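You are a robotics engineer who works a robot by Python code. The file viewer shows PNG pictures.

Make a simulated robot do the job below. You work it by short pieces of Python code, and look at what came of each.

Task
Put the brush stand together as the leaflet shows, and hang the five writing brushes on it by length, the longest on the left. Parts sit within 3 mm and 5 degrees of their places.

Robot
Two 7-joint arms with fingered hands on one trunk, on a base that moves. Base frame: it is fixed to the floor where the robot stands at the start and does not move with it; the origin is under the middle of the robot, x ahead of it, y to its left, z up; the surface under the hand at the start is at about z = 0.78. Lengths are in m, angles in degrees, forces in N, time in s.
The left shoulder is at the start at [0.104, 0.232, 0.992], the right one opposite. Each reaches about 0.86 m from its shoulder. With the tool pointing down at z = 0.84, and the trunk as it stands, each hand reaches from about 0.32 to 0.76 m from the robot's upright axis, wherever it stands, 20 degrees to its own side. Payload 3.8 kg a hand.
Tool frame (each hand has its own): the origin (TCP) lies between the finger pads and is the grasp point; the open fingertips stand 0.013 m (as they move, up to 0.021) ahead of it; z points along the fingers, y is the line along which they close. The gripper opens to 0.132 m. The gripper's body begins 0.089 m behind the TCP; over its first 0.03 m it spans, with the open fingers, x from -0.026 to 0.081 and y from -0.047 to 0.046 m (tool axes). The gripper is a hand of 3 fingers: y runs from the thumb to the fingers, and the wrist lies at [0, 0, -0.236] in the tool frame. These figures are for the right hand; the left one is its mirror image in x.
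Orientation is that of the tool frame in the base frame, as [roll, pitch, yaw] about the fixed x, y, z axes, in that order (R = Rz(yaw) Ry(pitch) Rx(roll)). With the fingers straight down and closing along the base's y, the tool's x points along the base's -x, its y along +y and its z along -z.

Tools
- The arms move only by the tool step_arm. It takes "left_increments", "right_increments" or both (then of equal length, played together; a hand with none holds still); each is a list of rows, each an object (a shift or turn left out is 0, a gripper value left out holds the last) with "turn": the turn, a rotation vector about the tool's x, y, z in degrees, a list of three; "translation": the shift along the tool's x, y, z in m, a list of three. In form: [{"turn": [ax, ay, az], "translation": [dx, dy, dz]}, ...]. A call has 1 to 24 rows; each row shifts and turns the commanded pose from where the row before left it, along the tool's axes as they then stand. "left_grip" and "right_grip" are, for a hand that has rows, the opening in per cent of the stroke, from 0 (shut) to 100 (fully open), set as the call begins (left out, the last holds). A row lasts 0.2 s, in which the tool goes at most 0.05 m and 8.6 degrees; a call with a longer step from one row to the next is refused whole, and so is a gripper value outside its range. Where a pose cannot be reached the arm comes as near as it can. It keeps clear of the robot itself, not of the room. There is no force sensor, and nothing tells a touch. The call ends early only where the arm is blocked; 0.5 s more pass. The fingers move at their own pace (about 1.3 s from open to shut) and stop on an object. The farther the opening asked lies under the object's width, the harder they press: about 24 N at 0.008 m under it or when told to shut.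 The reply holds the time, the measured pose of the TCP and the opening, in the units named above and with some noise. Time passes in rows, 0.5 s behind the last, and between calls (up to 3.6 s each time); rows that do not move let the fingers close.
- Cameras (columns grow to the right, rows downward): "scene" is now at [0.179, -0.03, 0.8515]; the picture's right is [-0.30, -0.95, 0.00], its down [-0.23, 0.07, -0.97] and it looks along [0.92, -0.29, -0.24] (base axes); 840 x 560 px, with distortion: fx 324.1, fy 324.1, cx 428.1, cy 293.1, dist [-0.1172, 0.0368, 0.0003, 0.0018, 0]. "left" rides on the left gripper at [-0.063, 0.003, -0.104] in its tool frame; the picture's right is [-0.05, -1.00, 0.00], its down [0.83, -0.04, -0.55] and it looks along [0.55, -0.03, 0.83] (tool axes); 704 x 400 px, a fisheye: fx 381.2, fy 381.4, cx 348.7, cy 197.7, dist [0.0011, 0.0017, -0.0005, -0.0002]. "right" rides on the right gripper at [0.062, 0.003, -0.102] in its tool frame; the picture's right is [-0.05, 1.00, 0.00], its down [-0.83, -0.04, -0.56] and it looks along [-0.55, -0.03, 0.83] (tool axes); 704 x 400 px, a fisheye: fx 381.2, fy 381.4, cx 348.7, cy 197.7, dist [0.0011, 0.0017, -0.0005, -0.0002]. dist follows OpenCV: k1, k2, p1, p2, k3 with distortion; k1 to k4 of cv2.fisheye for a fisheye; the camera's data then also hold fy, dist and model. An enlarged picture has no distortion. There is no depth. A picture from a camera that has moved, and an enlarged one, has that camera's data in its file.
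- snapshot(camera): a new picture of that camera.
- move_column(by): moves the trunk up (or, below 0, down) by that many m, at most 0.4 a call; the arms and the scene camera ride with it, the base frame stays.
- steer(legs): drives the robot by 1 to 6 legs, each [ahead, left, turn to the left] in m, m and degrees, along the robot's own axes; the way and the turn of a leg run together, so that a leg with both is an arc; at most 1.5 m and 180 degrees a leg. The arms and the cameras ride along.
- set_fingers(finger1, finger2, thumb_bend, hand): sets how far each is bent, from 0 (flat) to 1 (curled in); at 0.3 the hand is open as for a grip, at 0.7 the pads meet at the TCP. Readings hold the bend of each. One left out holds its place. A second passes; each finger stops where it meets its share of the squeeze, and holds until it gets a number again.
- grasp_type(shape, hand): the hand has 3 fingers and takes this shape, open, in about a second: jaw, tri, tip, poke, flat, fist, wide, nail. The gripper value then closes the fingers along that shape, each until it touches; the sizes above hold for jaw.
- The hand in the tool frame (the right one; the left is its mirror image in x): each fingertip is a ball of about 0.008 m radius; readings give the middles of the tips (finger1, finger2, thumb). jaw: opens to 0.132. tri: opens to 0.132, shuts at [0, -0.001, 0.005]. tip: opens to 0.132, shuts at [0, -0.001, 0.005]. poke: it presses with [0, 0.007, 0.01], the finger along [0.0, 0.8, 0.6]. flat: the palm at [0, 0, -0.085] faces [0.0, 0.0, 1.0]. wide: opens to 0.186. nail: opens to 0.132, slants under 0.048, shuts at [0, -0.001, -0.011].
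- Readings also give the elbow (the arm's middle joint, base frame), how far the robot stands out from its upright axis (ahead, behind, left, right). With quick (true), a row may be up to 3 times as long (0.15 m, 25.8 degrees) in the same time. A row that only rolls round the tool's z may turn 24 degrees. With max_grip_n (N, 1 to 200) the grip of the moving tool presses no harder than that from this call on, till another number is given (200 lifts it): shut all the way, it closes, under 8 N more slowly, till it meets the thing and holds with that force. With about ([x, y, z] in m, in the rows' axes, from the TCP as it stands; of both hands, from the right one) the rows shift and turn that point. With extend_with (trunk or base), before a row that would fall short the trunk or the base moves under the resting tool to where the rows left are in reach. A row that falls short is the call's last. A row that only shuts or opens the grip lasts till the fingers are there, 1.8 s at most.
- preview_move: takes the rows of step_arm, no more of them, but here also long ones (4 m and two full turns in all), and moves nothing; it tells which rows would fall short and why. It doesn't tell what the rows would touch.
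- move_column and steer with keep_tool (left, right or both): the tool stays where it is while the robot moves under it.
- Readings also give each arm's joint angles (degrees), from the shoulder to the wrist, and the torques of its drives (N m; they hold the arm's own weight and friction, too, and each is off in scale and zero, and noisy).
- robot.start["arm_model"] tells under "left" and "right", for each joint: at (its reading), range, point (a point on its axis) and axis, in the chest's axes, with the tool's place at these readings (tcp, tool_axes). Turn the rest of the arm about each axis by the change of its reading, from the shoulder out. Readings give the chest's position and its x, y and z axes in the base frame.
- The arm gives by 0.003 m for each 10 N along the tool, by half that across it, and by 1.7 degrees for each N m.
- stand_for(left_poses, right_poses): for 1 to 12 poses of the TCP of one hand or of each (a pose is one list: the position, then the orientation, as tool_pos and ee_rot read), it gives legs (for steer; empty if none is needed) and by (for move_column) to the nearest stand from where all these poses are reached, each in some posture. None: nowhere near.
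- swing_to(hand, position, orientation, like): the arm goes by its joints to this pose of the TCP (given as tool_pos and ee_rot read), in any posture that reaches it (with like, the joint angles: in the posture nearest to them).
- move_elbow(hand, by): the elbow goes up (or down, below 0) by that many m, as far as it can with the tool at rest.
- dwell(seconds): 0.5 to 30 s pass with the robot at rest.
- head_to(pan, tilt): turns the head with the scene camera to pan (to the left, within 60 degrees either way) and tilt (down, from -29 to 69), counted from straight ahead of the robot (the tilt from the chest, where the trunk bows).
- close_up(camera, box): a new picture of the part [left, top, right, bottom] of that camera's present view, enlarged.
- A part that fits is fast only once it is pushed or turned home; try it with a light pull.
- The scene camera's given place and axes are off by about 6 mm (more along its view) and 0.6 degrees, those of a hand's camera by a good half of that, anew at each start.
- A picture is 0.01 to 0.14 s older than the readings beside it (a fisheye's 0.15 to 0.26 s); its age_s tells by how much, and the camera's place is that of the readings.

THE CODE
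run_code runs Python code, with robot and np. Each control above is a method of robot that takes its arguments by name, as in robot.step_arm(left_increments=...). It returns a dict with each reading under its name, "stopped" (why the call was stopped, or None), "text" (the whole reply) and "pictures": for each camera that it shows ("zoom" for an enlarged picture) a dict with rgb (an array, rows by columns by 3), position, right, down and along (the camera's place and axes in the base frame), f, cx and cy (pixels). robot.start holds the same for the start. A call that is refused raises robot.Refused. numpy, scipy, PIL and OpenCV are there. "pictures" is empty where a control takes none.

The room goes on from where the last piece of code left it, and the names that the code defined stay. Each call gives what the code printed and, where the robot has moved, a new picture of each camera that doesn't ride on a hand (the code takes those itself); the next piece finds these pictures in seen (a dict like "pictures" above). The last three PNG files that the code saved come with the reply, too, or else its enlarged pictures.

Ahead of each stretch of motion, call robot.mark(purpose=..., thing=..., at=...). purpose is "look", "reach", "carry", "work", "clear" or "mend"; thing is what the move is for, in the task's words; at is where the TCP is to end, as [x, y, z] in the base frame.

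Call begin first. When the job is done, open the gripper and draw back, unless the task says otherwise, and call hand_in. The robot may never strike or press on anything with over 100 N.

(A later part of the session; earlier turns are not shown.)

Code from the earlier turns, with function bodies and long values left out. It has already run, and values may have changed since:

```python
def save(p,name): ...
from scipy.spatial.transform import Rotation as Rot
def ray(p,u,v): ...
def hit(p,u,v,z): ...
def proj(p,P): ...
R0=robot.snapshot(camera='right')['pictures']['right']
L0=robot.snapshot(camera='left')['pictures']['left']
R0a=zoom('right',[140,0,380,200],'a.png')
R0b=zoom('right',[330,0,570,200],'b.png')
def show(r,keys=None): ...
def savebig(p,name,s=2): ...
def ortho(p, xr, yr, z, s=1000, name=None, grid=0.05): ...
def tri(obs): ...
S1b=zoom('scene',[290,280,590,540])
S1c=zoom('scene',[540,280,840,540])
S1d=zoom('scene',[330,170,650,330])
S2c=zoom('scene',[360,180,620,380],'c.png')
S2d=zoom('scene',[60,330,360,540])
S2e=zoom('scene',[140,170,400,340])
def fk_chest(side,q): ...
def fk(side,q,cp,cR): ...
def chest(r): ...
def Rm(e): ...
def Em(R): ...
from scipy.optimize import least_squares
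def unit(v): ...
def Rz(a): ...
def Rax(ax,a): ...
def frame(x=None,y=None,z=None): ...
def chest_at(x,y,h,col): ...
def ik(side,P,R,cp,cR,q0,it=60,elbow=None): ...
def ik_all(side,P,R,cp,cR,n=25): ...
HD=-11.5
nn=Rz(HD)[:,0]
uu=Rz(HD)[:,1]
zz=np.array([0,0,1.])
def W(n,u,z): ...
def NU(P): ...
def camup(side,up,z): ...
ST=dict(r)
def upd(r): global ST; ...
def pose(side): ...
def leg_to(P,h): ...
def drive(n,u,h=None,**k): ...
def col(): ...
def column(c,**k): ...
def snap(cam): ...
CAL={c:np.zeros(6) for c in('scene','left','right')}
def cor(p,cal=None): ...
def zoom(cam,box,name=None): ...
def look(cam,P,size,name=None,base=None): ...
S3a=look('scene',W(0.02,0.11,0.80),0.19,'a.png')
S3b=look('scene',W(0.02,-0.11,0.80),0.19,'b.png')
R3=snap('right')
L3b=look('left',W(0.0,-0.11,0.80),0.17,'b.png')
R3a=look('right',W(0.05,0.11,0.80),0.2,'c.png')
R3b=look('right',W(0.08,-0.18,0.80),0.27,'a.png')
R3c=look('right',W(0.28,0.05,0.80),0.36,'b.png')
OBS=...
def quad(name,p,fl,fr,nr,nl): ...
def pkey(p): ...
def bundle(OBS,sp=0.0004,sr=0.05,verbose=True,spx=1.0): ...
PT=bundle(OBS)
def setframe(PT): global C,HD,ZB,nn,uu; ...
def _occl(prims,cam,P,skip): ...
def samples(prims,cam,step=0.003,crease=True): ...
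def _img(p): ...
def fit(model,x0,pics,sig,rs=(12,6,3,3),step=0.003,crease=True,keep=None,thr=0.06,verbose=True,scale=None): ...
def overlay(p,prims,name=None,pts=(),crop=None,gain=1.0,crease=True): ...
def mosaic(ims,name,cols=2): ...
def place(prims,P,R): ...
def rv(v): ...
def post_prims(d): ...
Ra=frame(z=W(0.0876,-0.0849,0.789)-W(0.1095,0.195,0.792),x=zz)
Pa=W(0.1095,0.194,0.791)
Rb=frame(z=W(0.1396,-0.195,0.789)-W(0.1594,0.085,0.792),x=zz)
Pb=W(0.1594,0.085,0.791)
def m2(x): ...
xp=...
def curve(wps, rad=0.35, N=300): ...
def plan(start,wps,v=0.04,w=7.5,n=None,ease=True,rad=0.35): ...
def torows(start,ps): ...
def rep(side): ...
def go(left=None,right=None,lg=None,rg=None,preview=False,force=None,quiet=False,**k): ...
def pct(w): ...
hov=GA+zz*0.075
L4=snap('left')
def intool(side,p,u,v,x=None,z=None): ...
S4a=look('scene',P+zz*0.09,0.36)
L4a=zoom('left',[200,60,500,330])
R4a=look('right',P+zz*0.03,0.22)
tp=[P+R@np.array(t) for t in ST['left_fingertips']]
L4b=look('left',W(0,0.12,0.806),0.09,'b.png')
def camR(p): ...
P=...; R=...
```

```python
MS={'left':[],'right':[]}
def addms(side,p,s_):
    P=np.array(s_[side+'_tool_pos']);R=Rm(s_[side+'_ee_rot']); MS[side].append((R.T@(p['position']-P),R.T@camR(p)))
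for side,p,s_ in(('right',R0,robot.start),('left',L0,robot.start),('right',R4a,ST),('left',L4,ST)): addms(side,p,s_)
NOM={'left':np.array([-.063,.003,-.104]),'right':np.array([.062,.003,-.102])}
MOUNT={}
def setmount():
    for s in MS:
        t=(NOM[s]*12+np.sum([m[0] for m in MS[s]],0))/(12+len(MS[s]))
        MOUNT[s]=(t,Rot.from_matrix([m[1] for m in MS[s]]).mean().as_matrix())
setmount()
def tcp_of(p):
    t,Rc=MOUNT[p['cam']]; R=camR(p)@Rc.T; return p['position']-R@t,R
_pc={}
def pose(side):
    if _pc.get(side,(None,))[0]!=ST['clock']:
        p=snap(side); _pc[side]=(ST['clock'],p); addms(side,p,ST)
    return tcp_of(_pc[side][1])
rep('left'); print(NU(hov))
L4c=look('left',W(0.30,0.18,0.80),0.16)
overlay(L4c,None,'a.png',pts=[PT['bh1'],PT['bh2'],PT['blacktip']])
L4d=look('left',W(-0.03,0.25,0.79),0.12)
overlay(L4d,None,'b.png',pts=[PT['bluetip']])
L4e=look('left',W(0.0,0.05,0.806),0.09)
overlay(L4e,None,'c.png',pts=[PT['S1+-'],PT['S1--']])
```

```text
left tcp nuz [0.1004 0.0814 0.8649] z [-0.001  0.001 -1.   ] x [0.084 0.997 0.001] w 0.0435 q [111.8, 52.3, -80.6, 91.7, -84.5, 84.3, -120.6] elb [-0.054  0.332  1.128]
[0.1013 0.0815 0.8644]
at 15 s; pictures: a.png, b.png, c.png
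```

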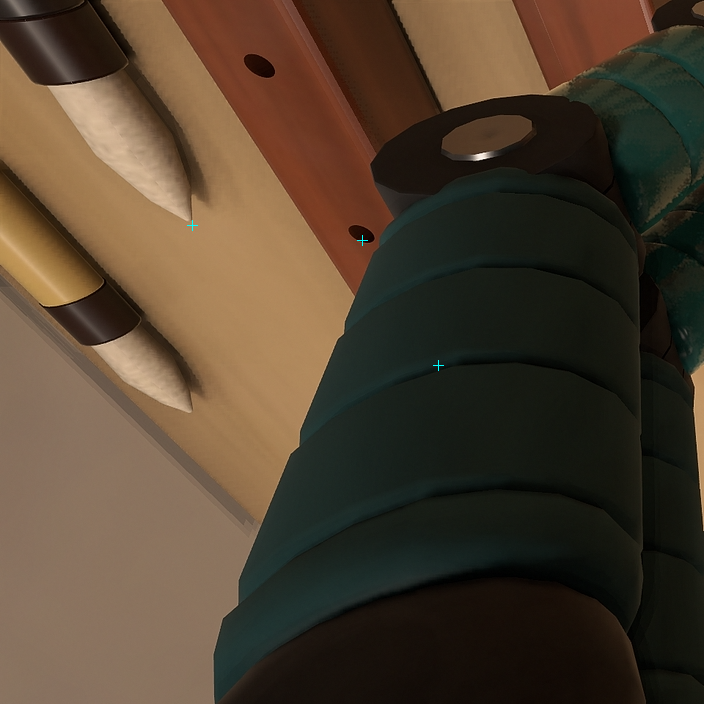

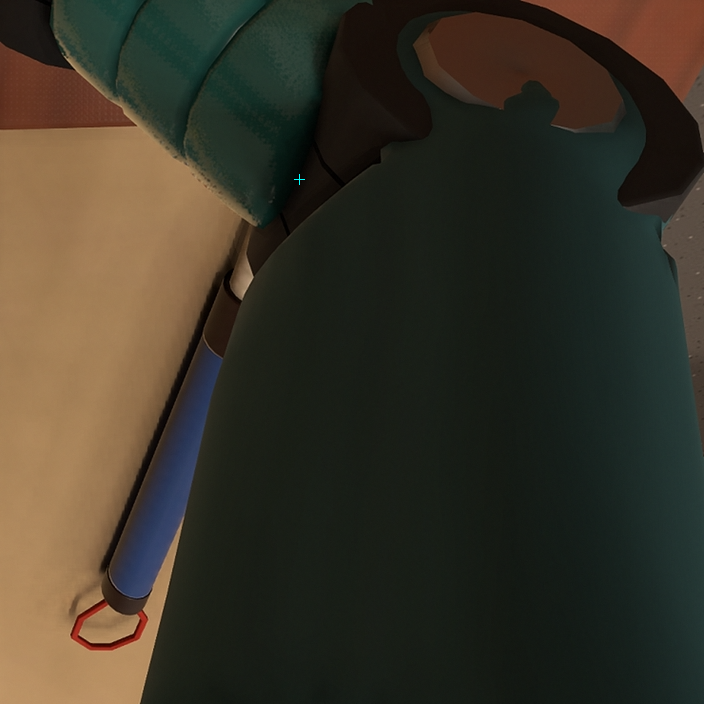

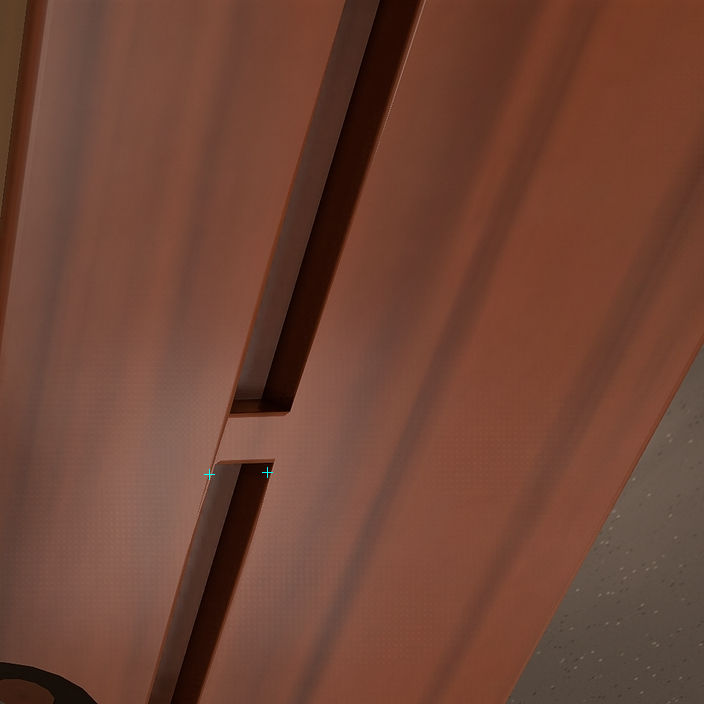

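```python
OBS['bh3']+=[(L4c,259.5,66),(R4a,8,567)]; OBS['bh2']+=[(L4c,361.5,234),(R4a,119.5,569)]
OBS['blacktip']+=[(L4c,191,221),(R4a,321,652)]; OBS['yeltip']+=[(L4c,191,412)]
quad('S1',L4b,(251,416),(361,32),(446,28),(326,416)); quad('S1',L4e,None,(213,461),(275,460),None); OBS['LH--']+=[(L4b,326,464)]
KNOWN=[]
def bundle(OBS,sp=0.00015,sr=0.015,verbose=True,spx=1.0):
    names=list(OBS); keys=sorted({pkey(o[0]) for v in OBS.values() for o in v}|{pkey(k[0]) for k in KNOWN}); cams=['scene','left','right']
    X0=np.array([tri([(cor(p),u,v) for p,u,v in OBS[k]])[0] for k in names])
    ip=[];ik_=[];d=[];f=[];Rn={};Pn={};XK=[];sg=[]
    def add(p,u,v,i,s_):
        q=dict(p); q['right'],q['down'],q['along']=np.eye(3); j=keys.index(pkey(p)); Rn[j]=camR(p); Pn[j]=p['position']
        ip.append(i);ik_.append(j);d.append(ray(q,u,v)); f.append(p['f']); sg.append(s_)
    for i,k in enumerate(names):
        for p,u,v in OBS[k]: add(p,u,v,i,max(spx,0.00015*p['f']/np.linalg.norm(X0[i]-p['position'])))
    for p,u,v,X,s_ in KNOWN:
        add(p,u,v,len(names)+len(XK),s_*p['f']/np.linalg.norm(X-p['position'])); XK.append(X)
    XK=np.array(XK).reshape(-1,3); sg=np.array(sg)
    d=np.array(d); f=np.array(f); K=len(keys); Rn=np.array([Rn[j] for j in range(K)]); Pn=np.array([Pn[j] for j in range(K)])
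    kc=np.array([cams.index(k[0]) for k in keys]); ip=np.array(ip); ik_=np.array(ik_)
    pri=np.array([[np.radians(.45)]*3+[.004,.004,.008]]+[[np.radians(.3)]*3+[.003,.003,.005]]*2)
    def res(x,full=False):
        c=x[:18].reshape(3,6); e=x[18:18+6*K].reshape(K,6); X=np.vstack([x[18+6*K:].reshape(-1,3),XK])
        t=c[kc]+e; R=Rn@Rot.from_rotvec(t[:,:3]).as_matrix(); P=Pn+np.einsum('kij,kj->ki',Rn,t[:,3:])
        Y=np.einsum('nji,nj->ni',R[ik_],X[ip]-P[ik_])
        rr=(Y[:,:2]/Y[:,2:]-d[:,:2]/d[:,2:])*f[:,None]
        if full: return rr
        return np.r_[(rr/sg[:,None]).ravel(),(c/pri).ravel(),(e/np.array([np.radians(sr)]*3+[sp]*3)).ravel()]
    x0=np.r_[np.concatenate([CAL[c] for c in cams]),np.zeros(6*K),X0.ravel()]
    s=least_squares(res,x0,loss='soft_l1',f_scale=2,x_scale=0.001)
    rr=res(s.x,True); cov=np.linalg.inv(s.jac.T@s.jac); sd=np.sqrt(np.diag(cov))
    for i,c in enumerate(cams):
        CAL[c]=s.x[6*i:6*i+6]
        if verbose: print(c,np.degrees(CAL[c][:3]).round(2),(CAL[c][3:]*1e3).round(1),'sd',np.degrees(sd[6*i:6*i+3]).round(2),(sd[6*i+3:6*i+6]*1e3).round(1))
    if verbose:
        print('rms',np.sqrt(((rr/sg[:,None])**2).mean()))
        for j in np.where(np.abs(rr).max(1)>2.5*sg)[0]: print('  out',(names+['known']*len(XK))[ip[j]],keys[ik_[j]][0],rr[j].round(1))
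        e=s.x[18:18+6*K].reshape(K,6); print('pose dev deg,mm',np.degrees(e[:,:3]).std().round(3),(e[:,3:].std()*1e3).round(2))
    return dict(zip(names,s.x[18+6*K:].reshape(-1,3)))
PT=bundle(OBS); setframe(PT)
P,R=pose('left'); tp=[P+R@np.array(t) for t in ST['left_fingertips']]
for p,o in((S4a,[(544.5,510),(505,509),(484,542)]),(R4a,[(246,355),(307,355)]),(L4a,[(123,212),(139,344),(519,297)])): print(proj(cor(p),tp).round(1).tolist(),o)
```

```text
scene [-0.37  0.19  0.15] [-1.  -1.  -9.4] sd [0.06 0.05 0.05] [0.3 0.6 0.4]
left [0.12 0.11 0.21] [4.8 2.3 4.1] sd [0.08 0.05 0.07] [0.5 0.6 0.6]
right [-0.28  0.54  0.29] [-2.9 -2.9 -8.8] sd [0.08 0.07 0.07] [0.7 0.8 0.7]
rms 15.504511997669153
  out LH-- right [2.7 0.3]
  out LH++ scene [-3.5  0.1]
  out LH+- scene [2.7 0.1]
  out bh2 right [219.2   2.2]
  out bh3 right [219.8   2.3]
  out blacktip right [-3.  -1.2]
  out cap2 right [2.9 2.8]
  out cap2 scene [ 3.7 -0.6]
  out S1-+ left [ 2.9 -0.6]
  out S1-+ left [-0.4 -2.9]
pose dev deg,mm 0.012 0.13
[ 0.2801 -0.1133  0.    ] -11.301885102333896 0.8061992100573905
[[546.0, 504.2], [504.2, 505.1], [486.9, 532.4]] [(544.5, 510), (505, 509), (484, 542)]
[[242.0, 358.5], [306.8, 355.6], [313.8, 221.5]] [(246, 355), (307, 355)]
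[[105.6, 207.1], [132.3, 350.5], [518.7, 304.6]] [(123, 212), (139, 344), (519, 297)]
at 15 s; pictures: none, as the robot has not moved
```

```python
OBS['bh3']=[o for o in OBS['bh3'] if o[0] is not R4a]+[(R4a,119.5,569)]; OBS['bh2']=[o for o in OBS['bh2'] if o[0] is not R4a]; OBS['bh4']+=[(R4a,8,567)]
PT=bundle(OBS); setframe(PT)
xp=fit(m2,xp,[R0a,R0b,R3a,R3b,R3c,S1b,S1c,S1d,S2c,S2d,S2e,S3a,S3b,L3b,L4a],[.003]*3+[.02]*3+[.003]*3+[.02]*3+[.002]*8,rs=(10,6,4,3))
POSTD=xp[12:]; print(POSTD)
PA=(Pa+xp[:3],rv(xp[3:6])@Ra); PB=(Pb+xp[6:9],rv(xp[9:12])@Rb)
print(NU(PA[0]),PA[1],NU(PB[0]),PB[1])
P,R=pose('left'); print('post in tool',R.T@(PA[0]+PA[1][:,2]*0.115-P),R.T@PA[1])
```

```text
scene [-0.38  0.18  0.14] [-1.  -1.  -9.4] sd [0.06 0.05 0.05] [0.3 0.6 0.4]
left [0.13 0.12 0.2 ] [4.7 2.3 4.1] sd [0.08 0.05 0.07] [0.5 0.6 0.6]
right [-0.27  0.52  0.27] [-2.7 -2.9 -8.8] sd [0.07 0.07 0.07] [0.7 0.8 0.7]
rms 7.6918100152174915
  out LH-- right [2.7 0.3]
  out LH++ scene [-3.4  0.1]
  out LH+- scene [2.7 0.1]
  out bh3 right [108.4   1.1]
  out bh4 right [108.3   1. ]
  out blacktip right [-2.8 -0.7]
  out cap2 right [2.9 2.8]
  out cap2 scene [ 3.6 -0.6]
  out S1-+ left [ 2.9 -0.6]
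  out S1-+ left [-0.4 -2.9]
pose dev deg,mm 0.012 0.13
[ 0.2801 -0.1133  0.    ] -11.292876807307323 0.8062125910086158
fit n [388, 303, 276, 206, 410, 426, 351, 377, 214, 186, 293, 252, 204, 90, 145] rms 0.6
[0.0152 0.0187 0.0235 0.0718 0.0185 0.2098 0.0118 0.0411]
[0.1103 0.1961 0.7906] [[-0.0168 -0.9619 -0.2729]
 [-0.0049  0.273  -0.962 ]
 [ 0.9998 -0.0148 -0.0094]] [0.1608 0.0855 0.7909] [[-0.0157 -0.9638 -0.2662]
 [-0.0082  0.2663 -0.9638]
 [ 0.9998 -0.013  -0.0121]]
post in tool [-0.0006  0.0001  0.0754] [[-0.0081 -0.0015 -1.    ]
 [-0.0164 -0.9999  0.0016]
 [-0.9998  0.0164  0.0081]]
at 15 s; pictures: none, as the robot has not moved
```

```python
OBS['bh3']=[o for o in OBS['bh3'] if o[0] is not R4a]; OBS['bh4']=[o for o in OBS['bh4'] if o[0] is not R4a]+[(R4a,119.5,569)]; OBS['bh5']+=[(R4a,8,567)]
PT=bundle(OBS,verbose=False); setframe(PT)
def grip(side,g,force=None,rows=1):
    kw={side+'_increments':[{'translation':[0,0,0],'turn':[0,0,0]}]*rows,side+'_grip':float(g)}
    if force: kw['max_grip_n']=force
    r=upd(robot.step_arm(**kw)); print(side,'width',ST[side+'_gripper_width'],ST[side+'_fingertips'],ST[side+'_bend']); return r
GA=PA[0]+PA[1][:,2]*0.115; RA=camup('left',PA[1][:,2],-zz)
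go(left=[(GA+zz*0.006,RA)],lg=pct(0.030),v=0.022)
grip('left',0); rep('left')
L5=snap('left'); save(L5,'a.png')
```

```text
[ 0.2801 -0.1133  0.    ] -11.310193232125627 0.806182499129672
left tcp nuz [0.1069 0.0801 0.8113] z [ 0.034  0.003 -0.999] x [0.077 0.997 0.005] w 0.0306 q [107.1, 50.1, -82.5, 90.9, -90.6, 79.2, -119.5] elb [-0.05   0.331  1.1  ]
   err mm [ 5.7 -1.5 15.8] deg [ 0.15 -1.96  0.11] t 16.1
left width 0.0206 [[-0.0116, 0.0182, 0.0051], [0.0119, 0.0181, -0.0008], [0.0007, -0.0124, 0.0045]] [0.64, 0.66, 0.67]
left tcp nuz [0.1069 0.0801 0.811 ] z [ 0.035  0.003 -0.999] x [0.078 0.997 0.006] w 0.0206 q [107.1, 50.2, -82.5, 91.0, -90.7, 79.1, -119.4] elb [-0.05   0.331  1.1  ]
at 17 s; pictures: scene, a.png
```

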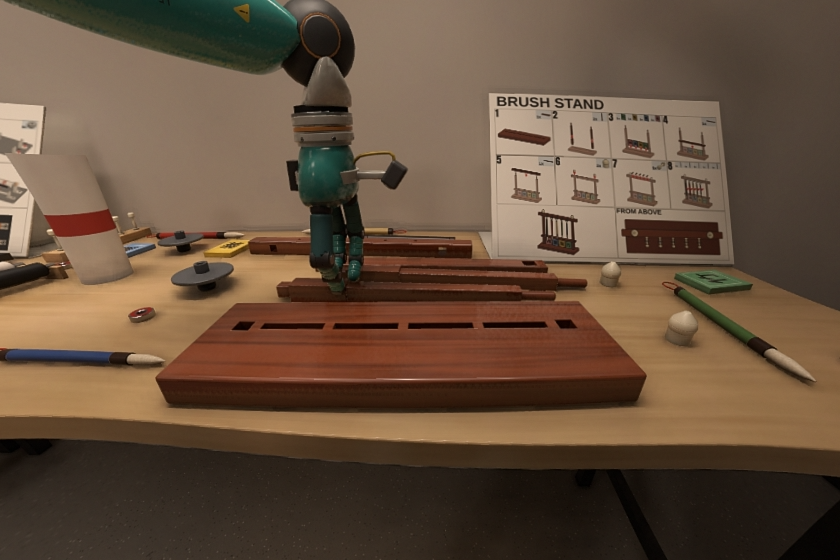

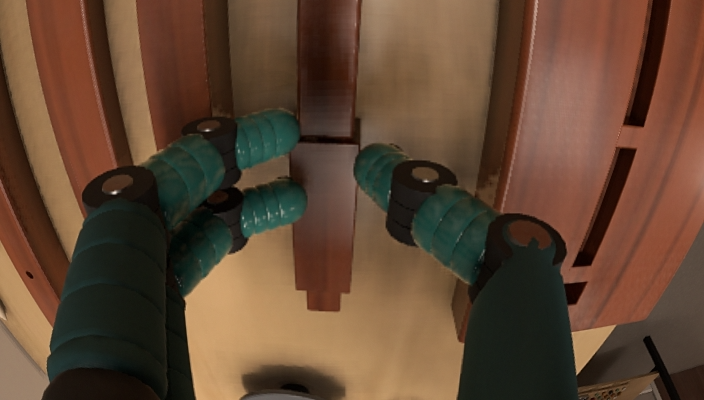

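```python
print(ST['left_joint torques'])
P,R=pose('left')
robot.mark(purpose='mend',thing='post',at=list(P+zz*0.03))
go(left=[(P*[1,1,0]+zz*0.845,RA)],lg=pct(0.034),v=0.025)
print(ST['left_joint torques'])
L6a=zoom('left',[200,0,500,330]); S6a=look('scene',W(0.11,0.1,0.79),0.2); S6b=look('scene',W(0.11,-0.13,0.79),0.24); R6=look('right',W(0.11,-0.08,0.79),0.36)
overlay(L6a,m2(xp),'a.png'); overlay(R6,m2(xp),'b.png'); overlay(S6a,m2(xp),'c.png')
```

```text
[-0.41, -1.94, -3.1, 2.93, 2.48, -0.57, 0.02]
left tcp nuz [0.1027 0.0805 0.8289] z [-0.033 -0.001 -0.999] x [ 0.082  0.997 -0.004] w 0.0331 q [108.2, 50.2, -81.1, 89.0, -86.0, 82.6, -122.2] elb [-0.049  0.328  1.106]
   err mm [ -4.2   0.4 -16.1] deg [-0.06  1.91 -0.2 ] t 18.9
[16.27, 4.34, 6.31, -0.5, -0.01, -0.07, -0.02]
at 19 s; pictures: scene, a.png, b.png, c.png
```

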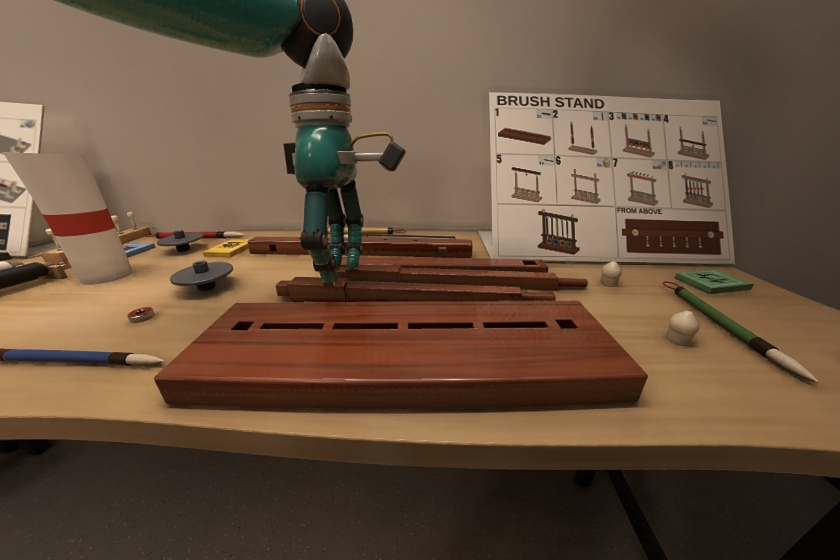

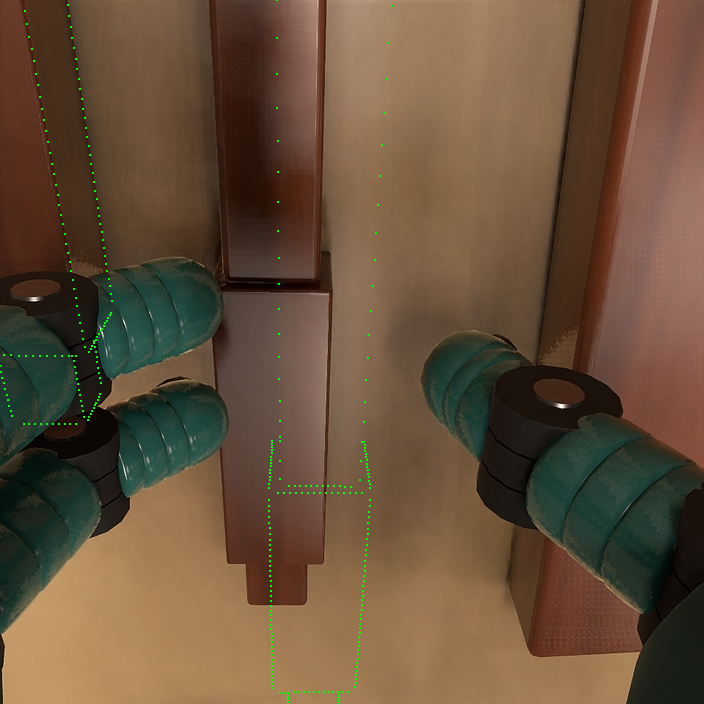

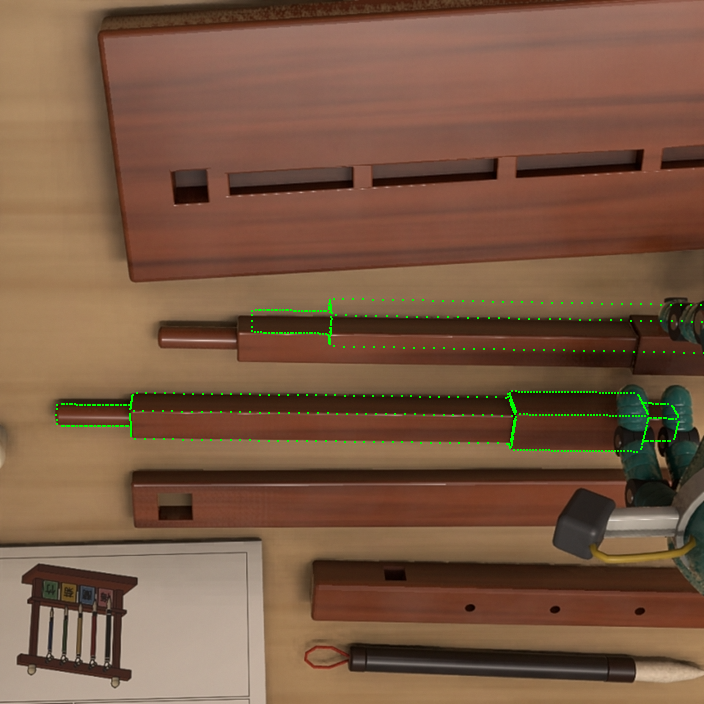

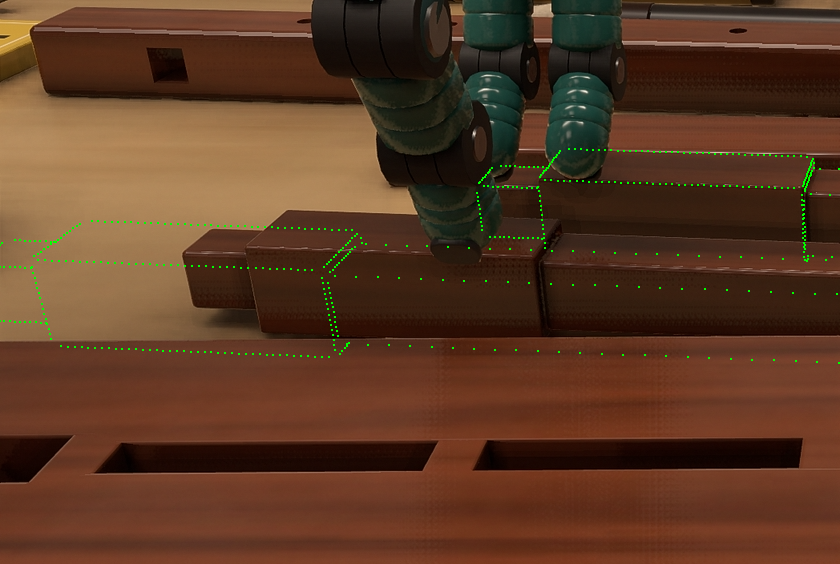

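```python
def fitpose(prims,P0,R0,pics,sp=0.004,sr=0.03,**k):
    x=fit(lambda x:place(prims,P0+x[:3],rv(x[3:6])@R0),np.zeros(6),pics,list(np.broadcast_to(sp,3))+list(np.broadcast_to(sr,3)),**k)
    return P0+x[:3],rv(x[3:6])@R0
POST=post_prims(POSTD)
PA=fitpose(POST,PA[0]-0.047*uu+0.004*nn,PA[1],[L6a,S6a,S6b,R6],rs=(20,10,6,3,3))
print(NU(PA[0]),PA[1]); overlay(R6,place(POST,*PA),'a.png')
CMD={}
_go=go
def go(left=None,right=None,lg=None,rg=None,preview=False,force=None,quiet=False,cmd=(),**k):
    W_={s:w for s,w in {'left':left,'right':right}.items() if w is not None}
    if cmd is True: cmd=tuple(W_)
    S_={s:(CMD[s] if s in cmd else pose(s)) for s in W_}
    n=max(len(plan(S_[s],w,**k)) for s,w in W_.items()); k['n']=n
    rows={s:torows(S_[s],plan(S_[s],w,**k)) for s,w in W_.items()}
    if preview:
        if n>24:
            k2=dict(k); k2.update(n=24,v=1,w=100); rows={s:torows(S_[s],plan(S_[s],w,**k2)) for s,w in W_.items()}
        print(n,'rows',robot.preview_move(**{s+'_increments':r_ for s,r_ in rows.items()})['text']); return
    parts=int(np.ceil(n/24)); cuts=np.linspace(0,n,parts+1).round().astype(int); ok=True
    for a,b in zip(cuts,cuts[1:]):
        kw={s+'_increments':r_[a:b] for s,r_ in rows.items()}
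        if a==0:
            if lg is not None: kw['left_grip']=float(lg)
            if rg is not None: kw['right_grip']=float(rg)
            if force: kw['max_grip_n']=force
        r=upd(robot.step_arm(**kw))
        if r.get('stopped'): print(r['text'][:400]); ok=False; break
    worst=0
    for s,w in W_.items():
        P,R=pose(s); CMD[s]=(np.array(w[-1][0]),w[-1][1]); worst=max(worst,np.linalg.norm(P-w[-1][0]))
        if not quiet: rep(s); print('   err mm',((Rz(-HD)@(P-w[-1][0]))*1e3).round(1),'deg',np.degrees(Rz(-HD)@Rot.from_matrix(R@w[-1][1].T).as_rotvec()).round(2),'tq',ST[s+'_joint torques'],'t',ST['clock'])
    return worst if ok else 1.0
def post_grasp(PP,s,tilt):
    a=PP[1][:,2]; dn=unit(-zz+a*(zz@a)); t=np.radians(tilt)
    R=camup('left',a,dn*np.cos(t)-a*np.sin(t)); return PP[0]+a*s+zz*0.002-R[:,2]*0.005,R
GA,RA=post_grasp(PA,0.165,10); GA=GA-0.0025*nn; print(NU(GA))
robot.mark(purpose='reach',thing='post',at=list(GA))
e=go(left=[(GA+zz*0.036,RA),(GA+zz*0.022,RA)],lg=pct(0.029),v=0.025)
L7a=zoom('left',[200,0,500,330]); overlay(L7a,place(POST,*PA),'b.png')
```

```text
fit n [87, 161, 93, 213] rms 0.6
[0.1169 0.1474 0.7908] [[-0.0071 -0.9616 -0.2742]
 [-0.008   0.2743 -0.9616]
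 [ 0.9999 -0.0046 -0.0097]]
[ 0.1011 -0.018   0.7961]
left tcp nuz [ 0.1016 -0.0169  0.8177] z [ 0.016  0.176 -0.984] x [0.078 0.981 0.177] w 0.0293 q [113.7, 28.3, -86.1, 73.9, -89.9, 88.4, -114.1] elb [-0.032  0.204  1.103]
   err mm [ 0.5  1.1 -0.4] deg [-0.37 -0.1   0.04] tq [17.03, 4.21, 5.57, -0.74, -0.15, 0.04, 0.01] t 20.6
at 21 s; pictures: scene, a.png, b.png
```

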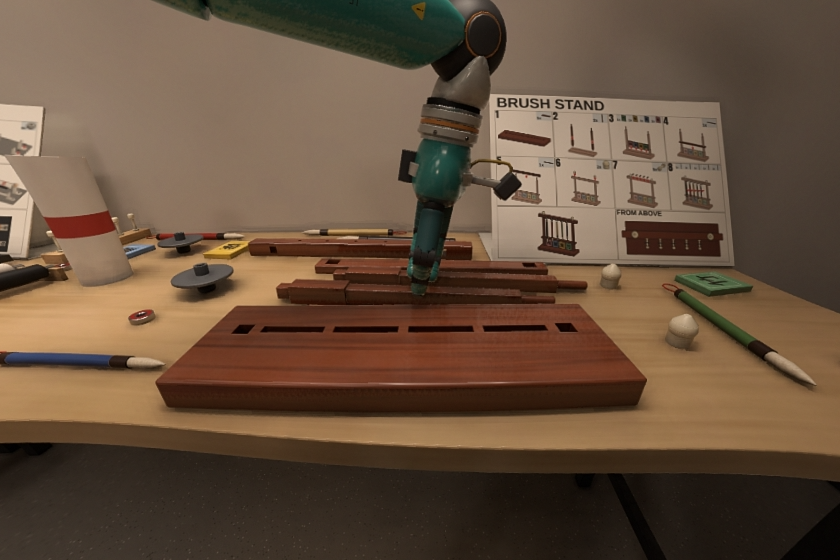

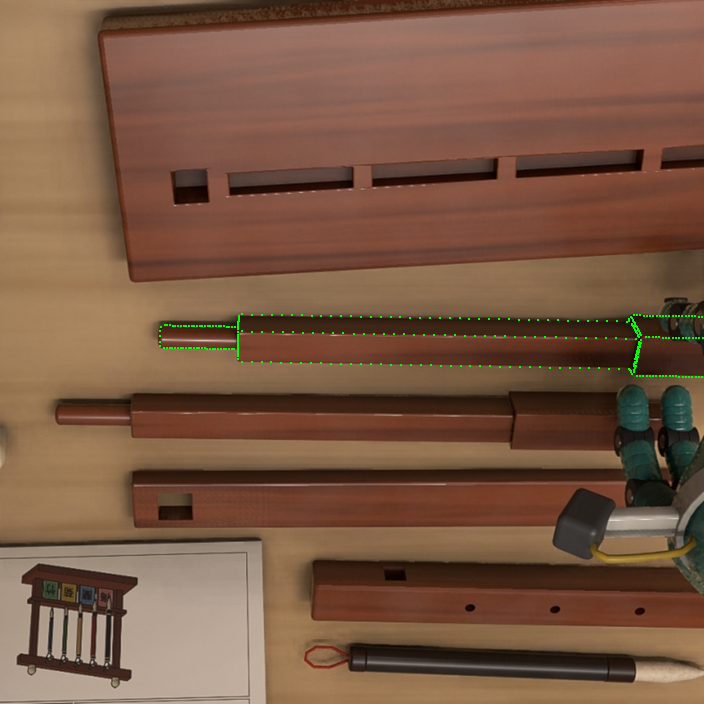

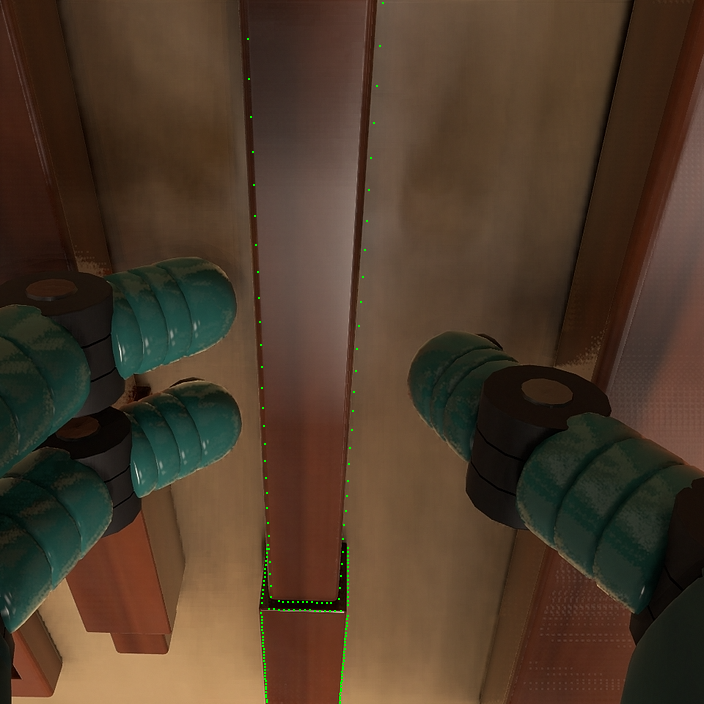

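```python
e=go(left=[(GA,RA)],v=0.011)
if e<0.003:
    grip('left',0); rep('left')
    P,R=pose('left')
    L8=zoom('left',[200,0,500,400]); S8=look('scene',W(0.11,0.05,0.79),0.3); R8=look('right',W(0.11,-0.08,0.79),0.36)
    PA=fitpose(POST,PA[0]-0.002*nn,PA[1],[L8,S8,R8],rs=(14,8,4,3))
    HELD=(R.T@(PA[0]-P),R.T@PA[1]); print(HELD)
    overlay(L8,place(POST,*PA),'a.png')
    def tool_for(P,R,H): Rt=R@H[1].T; return P-Rt@H[0],Rt
    RUP=frame(x=uu,z=zz)
    Pf,Rf=tool_for(W(0,-0.15,ZB+0.019+0.012),RUP,HELD)
    path=[(P+zz*0.05,R),(W(0.08,-0.06,0.97),Rax(nn,-40)@R),(Pf+zz*0.02+0.015*nn+0.02*uu,Rf),(Pf,Rf)]
    go(left=path,preview=True)
```

```text
left tcp nuz [ 0.1012 -0.0174  0.798 ] z [ 0.021  0.185 -0.982] x [0.077 0.979 0.187] w 0.0292 q [112.2, 27.1, -87.2, 73.0, -91.3, 86.9, -113.9] elb [-0.03   0.199  1.094]
   err mm [0.1 0.6 1.9] deg [ 0.17 -0.37  0.02] tq [15.79, 4.51, 4.78, -0.22, -0.05, 0.01, 0.04] t 21.7
left width 0.016 [[-0.0126, 0.015, 0.0056], [0.0125, 0.0147, 0.0044], [-0.0007, -0.0152, 0.0031]] [0.66, 0.66, 0.65]
left tcp nuz [ 0.1011 -0.0165  0.7972] z [ 0.02   0.185 -0.983] x [0.078 0.979 0.186] w 0.016 q [112.1, 27.1, -87.2, 72.8, -91.3, 86.9, -114.0] elb [-0.03   0.199  1.094]
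fit n [114, 207, 217] rms 0.61
(array([0.1608, 0.0018, 0.0369]), array([[ 0.1764,  0.0194, -0.9841],
       [ 0.011 , -0.9998, -0.0177],
       [-0.9843, -0.0077, -0.1766]]))
15 rows every row is in reach
left fingertips at the last pose, as now bent (base frame): [[0.268, -0.265, 1.012], [0.268, -0.261, 0.989], [0.239, -0.256, 1.002]]
at 23 s; pictures: scene, a.png
```

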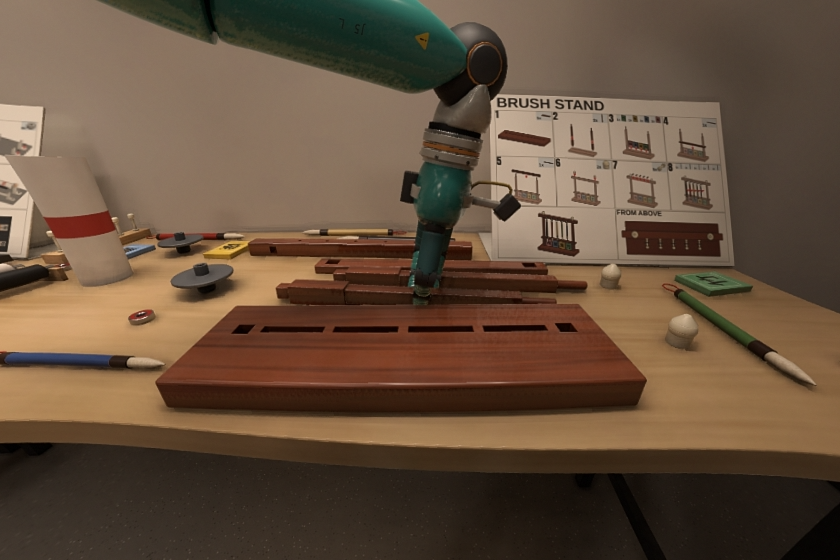

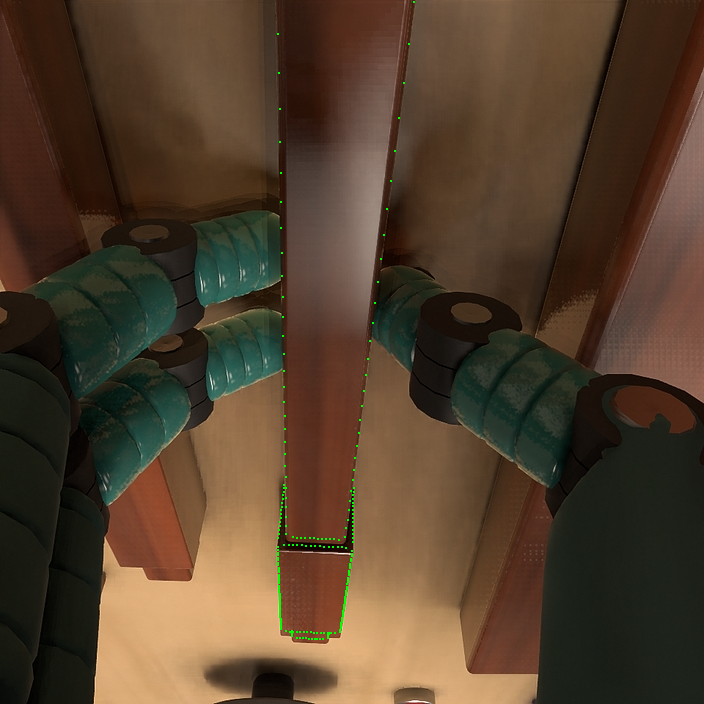

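```python
robot.mark(purpose='carry',thing='post',at=list(Pf-zz*0.031))
e=go(left=path,v=0.035,w=6.5)
def held(side,H):
    P,R=pose(side); return P+R@H[0],R@H[1]
PH=held('left',HELD)
HOLE=lambda u:[('rect',W(0,u,ZB),Rz(HD),(0.0084,0.0084,0))]
def postpics(u):
    return [look('scene',W(0,u,0.84),0.12),look('scene',W(0,u,0.96),0.34),look('left',W(0,u,0.84),0.11),zoom('left',[200,0,500,400]),look('right',W(0,u,0.9),0.25)]
pp=postpics(-0.15)
mosaic([overlay(pp[i],place(POST,*PH)+HOLE(-0.15),gain=1.3) for i in(0,2)],'a.png'); mosaic([overlay(pp[i],place(POST,*PH)+HOLE(-0.15),gain=1.3) for i in(3,4)],'b.png')
```

```text
left tcp nuz [ 0.0034 -0.1441  1.0029] z [ 0.005 -0.985 -0.175] x [-0.025  0.175 -0.984] w 0.0159 q [80.2, 48.8, -51.7, 114.8, -77.1, 25.4, -117.3] elb [-0.089  0.368  0.986]
   err mm [ 2.4 -2.   0.9] deg [-0.09  0.34 -0.08] tq [13.26, 3.97, 6.64, 1.7, 0.31, -1.07, -0.01] t 27.4
at 27 s; pictures: scene, a.png, b.png
```

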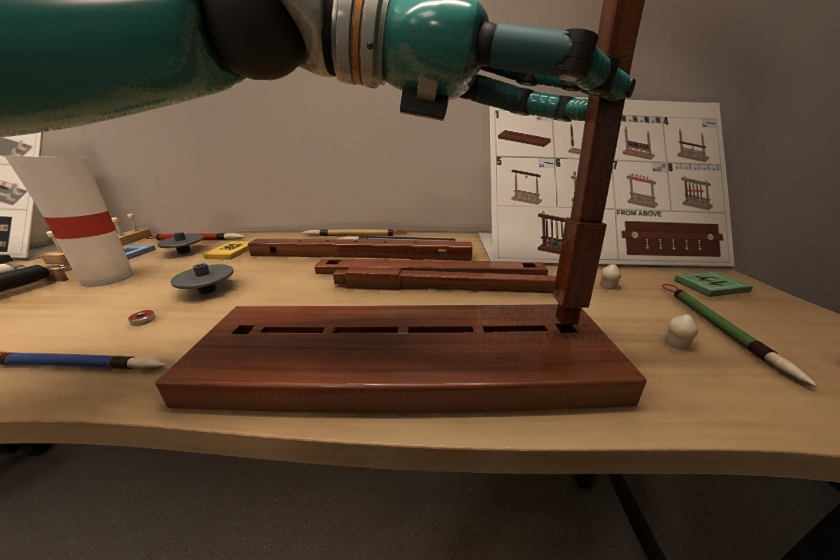

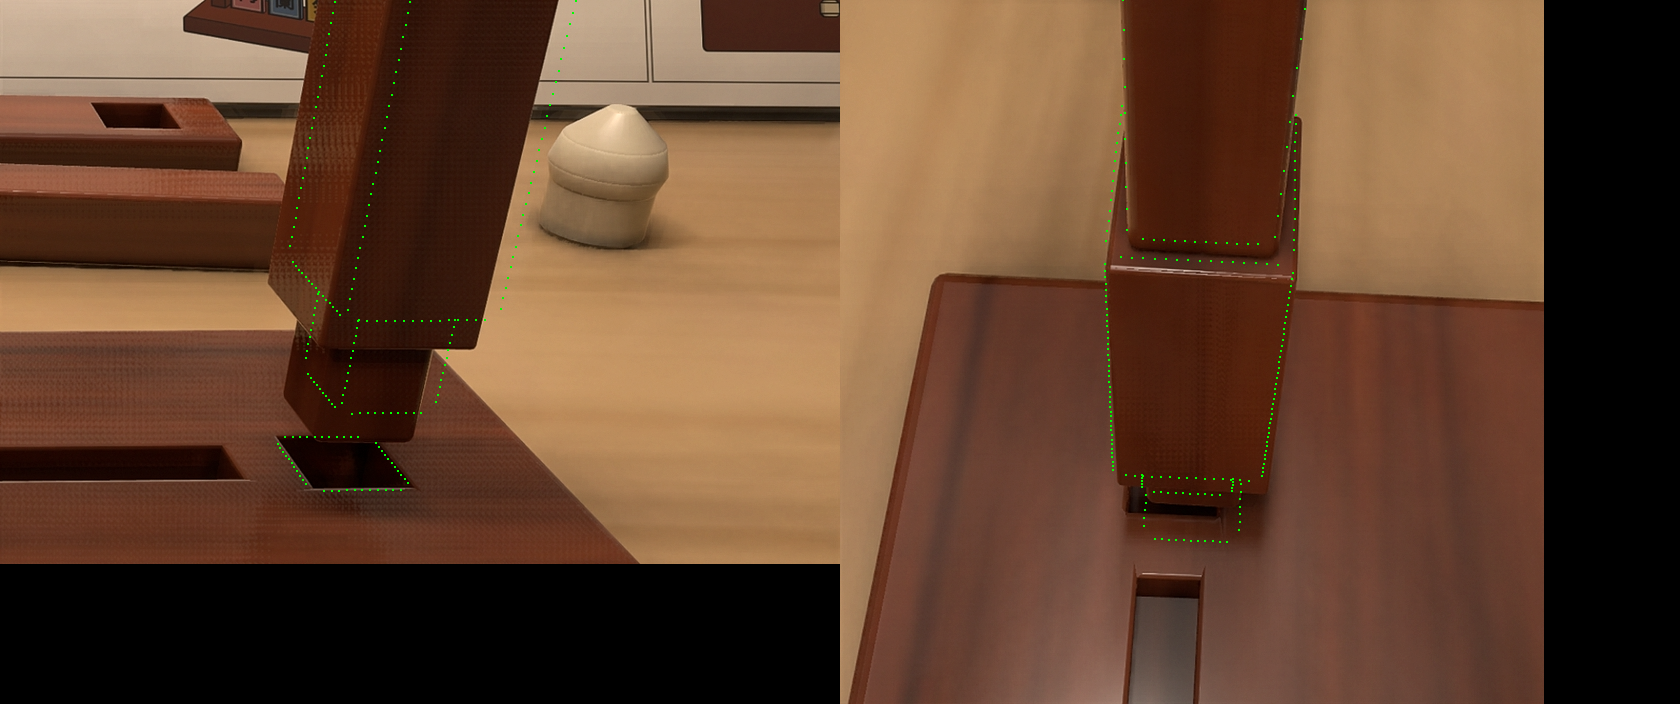

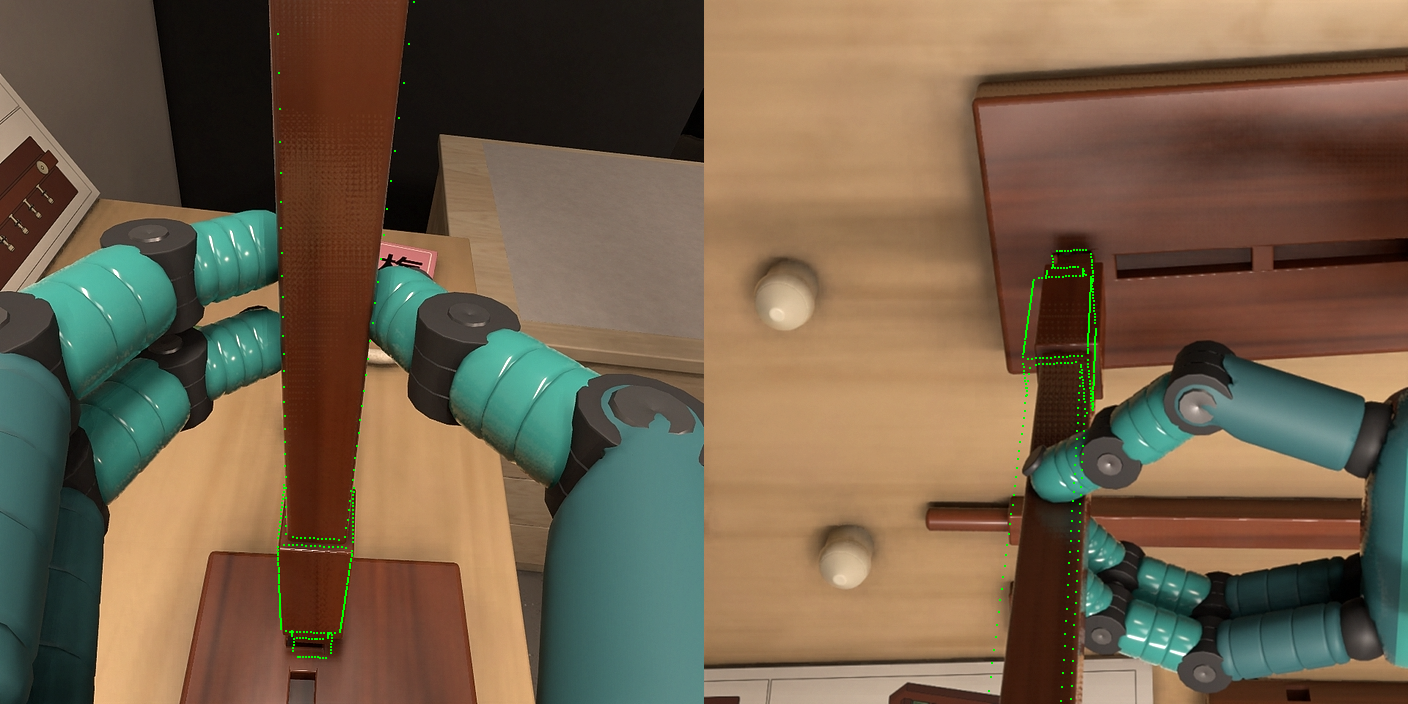

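```python
L9=snap('left'); 
for k,v in PT.items():
    u_=proj(cor(L9),v)[0]
    if 0<u_[0]<704 and 0<u_[1]<400 and (v-L9['position'])@L9['along']>0: print(k,u_.round(),end='; ')
L9a=look('left',W(0,-0.105,ZB),0.085); L9b=look('left',PT['cap2'],0.1); 
savebig(L9,'a.png',1); overlay(L9a,None,'b.png',pts=[PT[k] for k in PT if k[:2] in('S4','RH')],gain=1.3)
```

```text
RH-- [338. 367.]; RH-+ [338. 388.]; RH++ [315. 386.]; RH+- [315. 365.]; greentip [392. 211.]; cap1 [321. 237.]; cap2 [174. 226.]; S4+- [318. 399.]; RRH++ [ 90. 327.]; RRH+- [ 98. 309.]; RRH-- [115. 313.]; RRH-+ [107. 333.];
at 27 s; pictures: a.png, b.png
```

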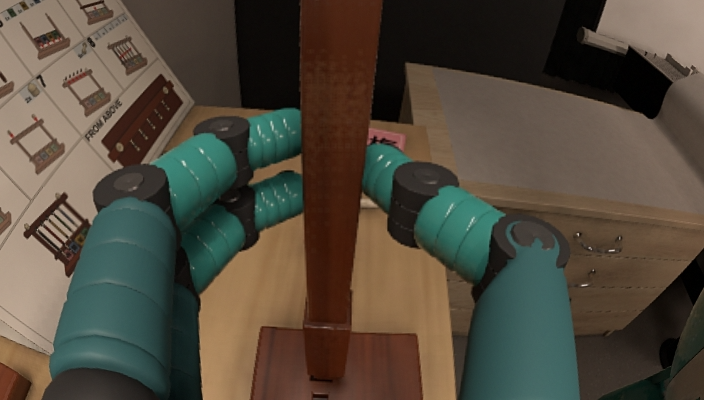

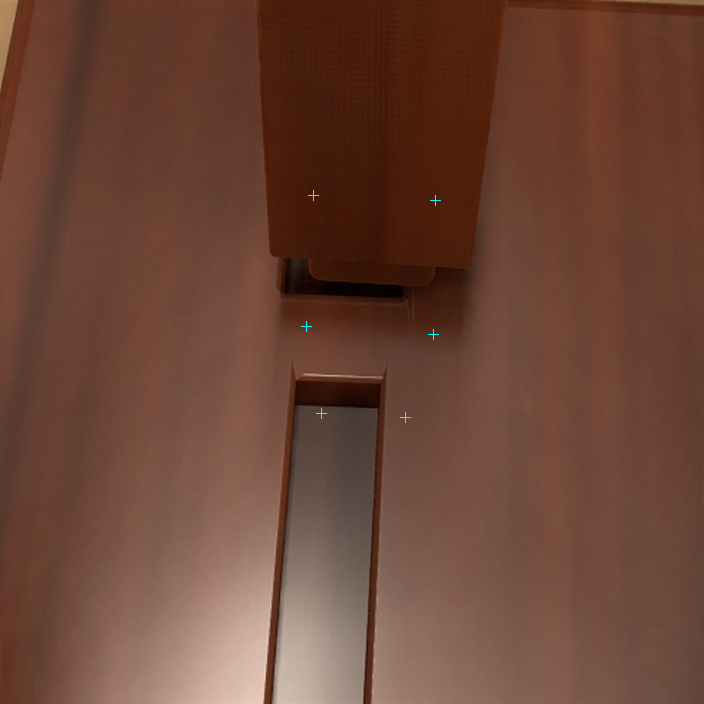

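```python
quad('RH',L9a,(276,297),None,None,(411,304)); quad('S4',L9a,None,(293,375),(387,377),None)
quad('RH',pp[0],(276,436),None,(415,489),(312,489)); quad('S4',pp[0],None,(222,446),(250,480),None)
CAL0={k:v.copy() for k,v in CAL.items()}
PT=bundle(OBS); setframe(PT)
P,R=pose('left'); print(ST['left_tool_pos'],P,Em(R),ST['left_ee_rot']); t,Rt,_,_=fk('left',ST['left_joint angles'],*chest(ST)); print(t,Em(Rt))
for m in MS['left']: print(m[0],Em(m[1]))
```

```text
scene [-0.35  0.02  0.03] [  0.   -2.7 -10.2] sd [0.06 0.05 0.06] [0.3 0.4 0.2]
left [ 0.02  0.2  -0.06] [5.3 3.1 2.3] sd [0.08 0.06 0.06] [0.6 0.6 0.3]
right [-0.28  0.54  0.06] [ -3.1  -1.3 -10.3] sd [0.08 0.06 0.07] [0.7 0.8 0.4]
rms 0.972500231531072
  out LH-- right [ 3.  -0.2]
  out LH++ scene [-2.7 -0.1]
  out LH+- scene [ 2.5 -0.3]
  out LH+- scene [ 3.4 -0. ]
  out RH-+ left [-2.9  1.2]
  out RH++ left [ 5.5 -2.2]
  out yeltip scene [-1.2 -3.2]
  out cap2 right [3.  2.4]
  out S1-+ left [ 2.7 -0.6]
  out S1-+ left [-0.8 -2.8]
  out S4+- scene [2.5 0.1]
  out S4-- scene [3.1 2.2]
  out S4-- left [-2.7  3. ]
pose dev deg,mm 0.015 0.22
[ 0.2805 -0.114   0.    ] -11.030302582477596 0.8079552192719652
[0.2541, -0.2548, 1.0018] [ 0.2552 -0.2553  1.0029] [-172.2678   79.821    86.8469] [-172.2, 79.7, 86.9]
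[ 0.2543 -0.256   1.0021] [-172.4794   79.7465   86.6791]
[-0.0629  0.005  -0.1047] [-33.7012   0.0598 -92.907 ]
[-0.0618  0.0027 -0.1044] [-33.8422   0.0341 -93.048 ]
[-0.0618  0.0027 -0.1044] [-33.8422   0.0341 -93.048 ]
[-0.0616  0.0019 -0.1032] [-33.67     0.0118 -93.0615]
[-0.0616  0.0019 -0.1032] [-33.6892  -0.0172 -93.006 ]
[-0.0634  0.0027 -0.1044] [-33.7457  -0.0552 -93.0386]
[-0.062   0.0028 -0.1049] [-33.6662   0.017  -92.9294]
[-0.0621  0.0045 -0.1045] [-33.8185  -0.0003 -93.0505]
[-0.0605  0.0023 -0.103 ] [-33.8016   0.069  -93.0149]
[-0.0639  0.0042 -0.1041] [-33.6524   0.0376 -92.9517]
at 27 s; pictures: none, as the robot has not moved
```

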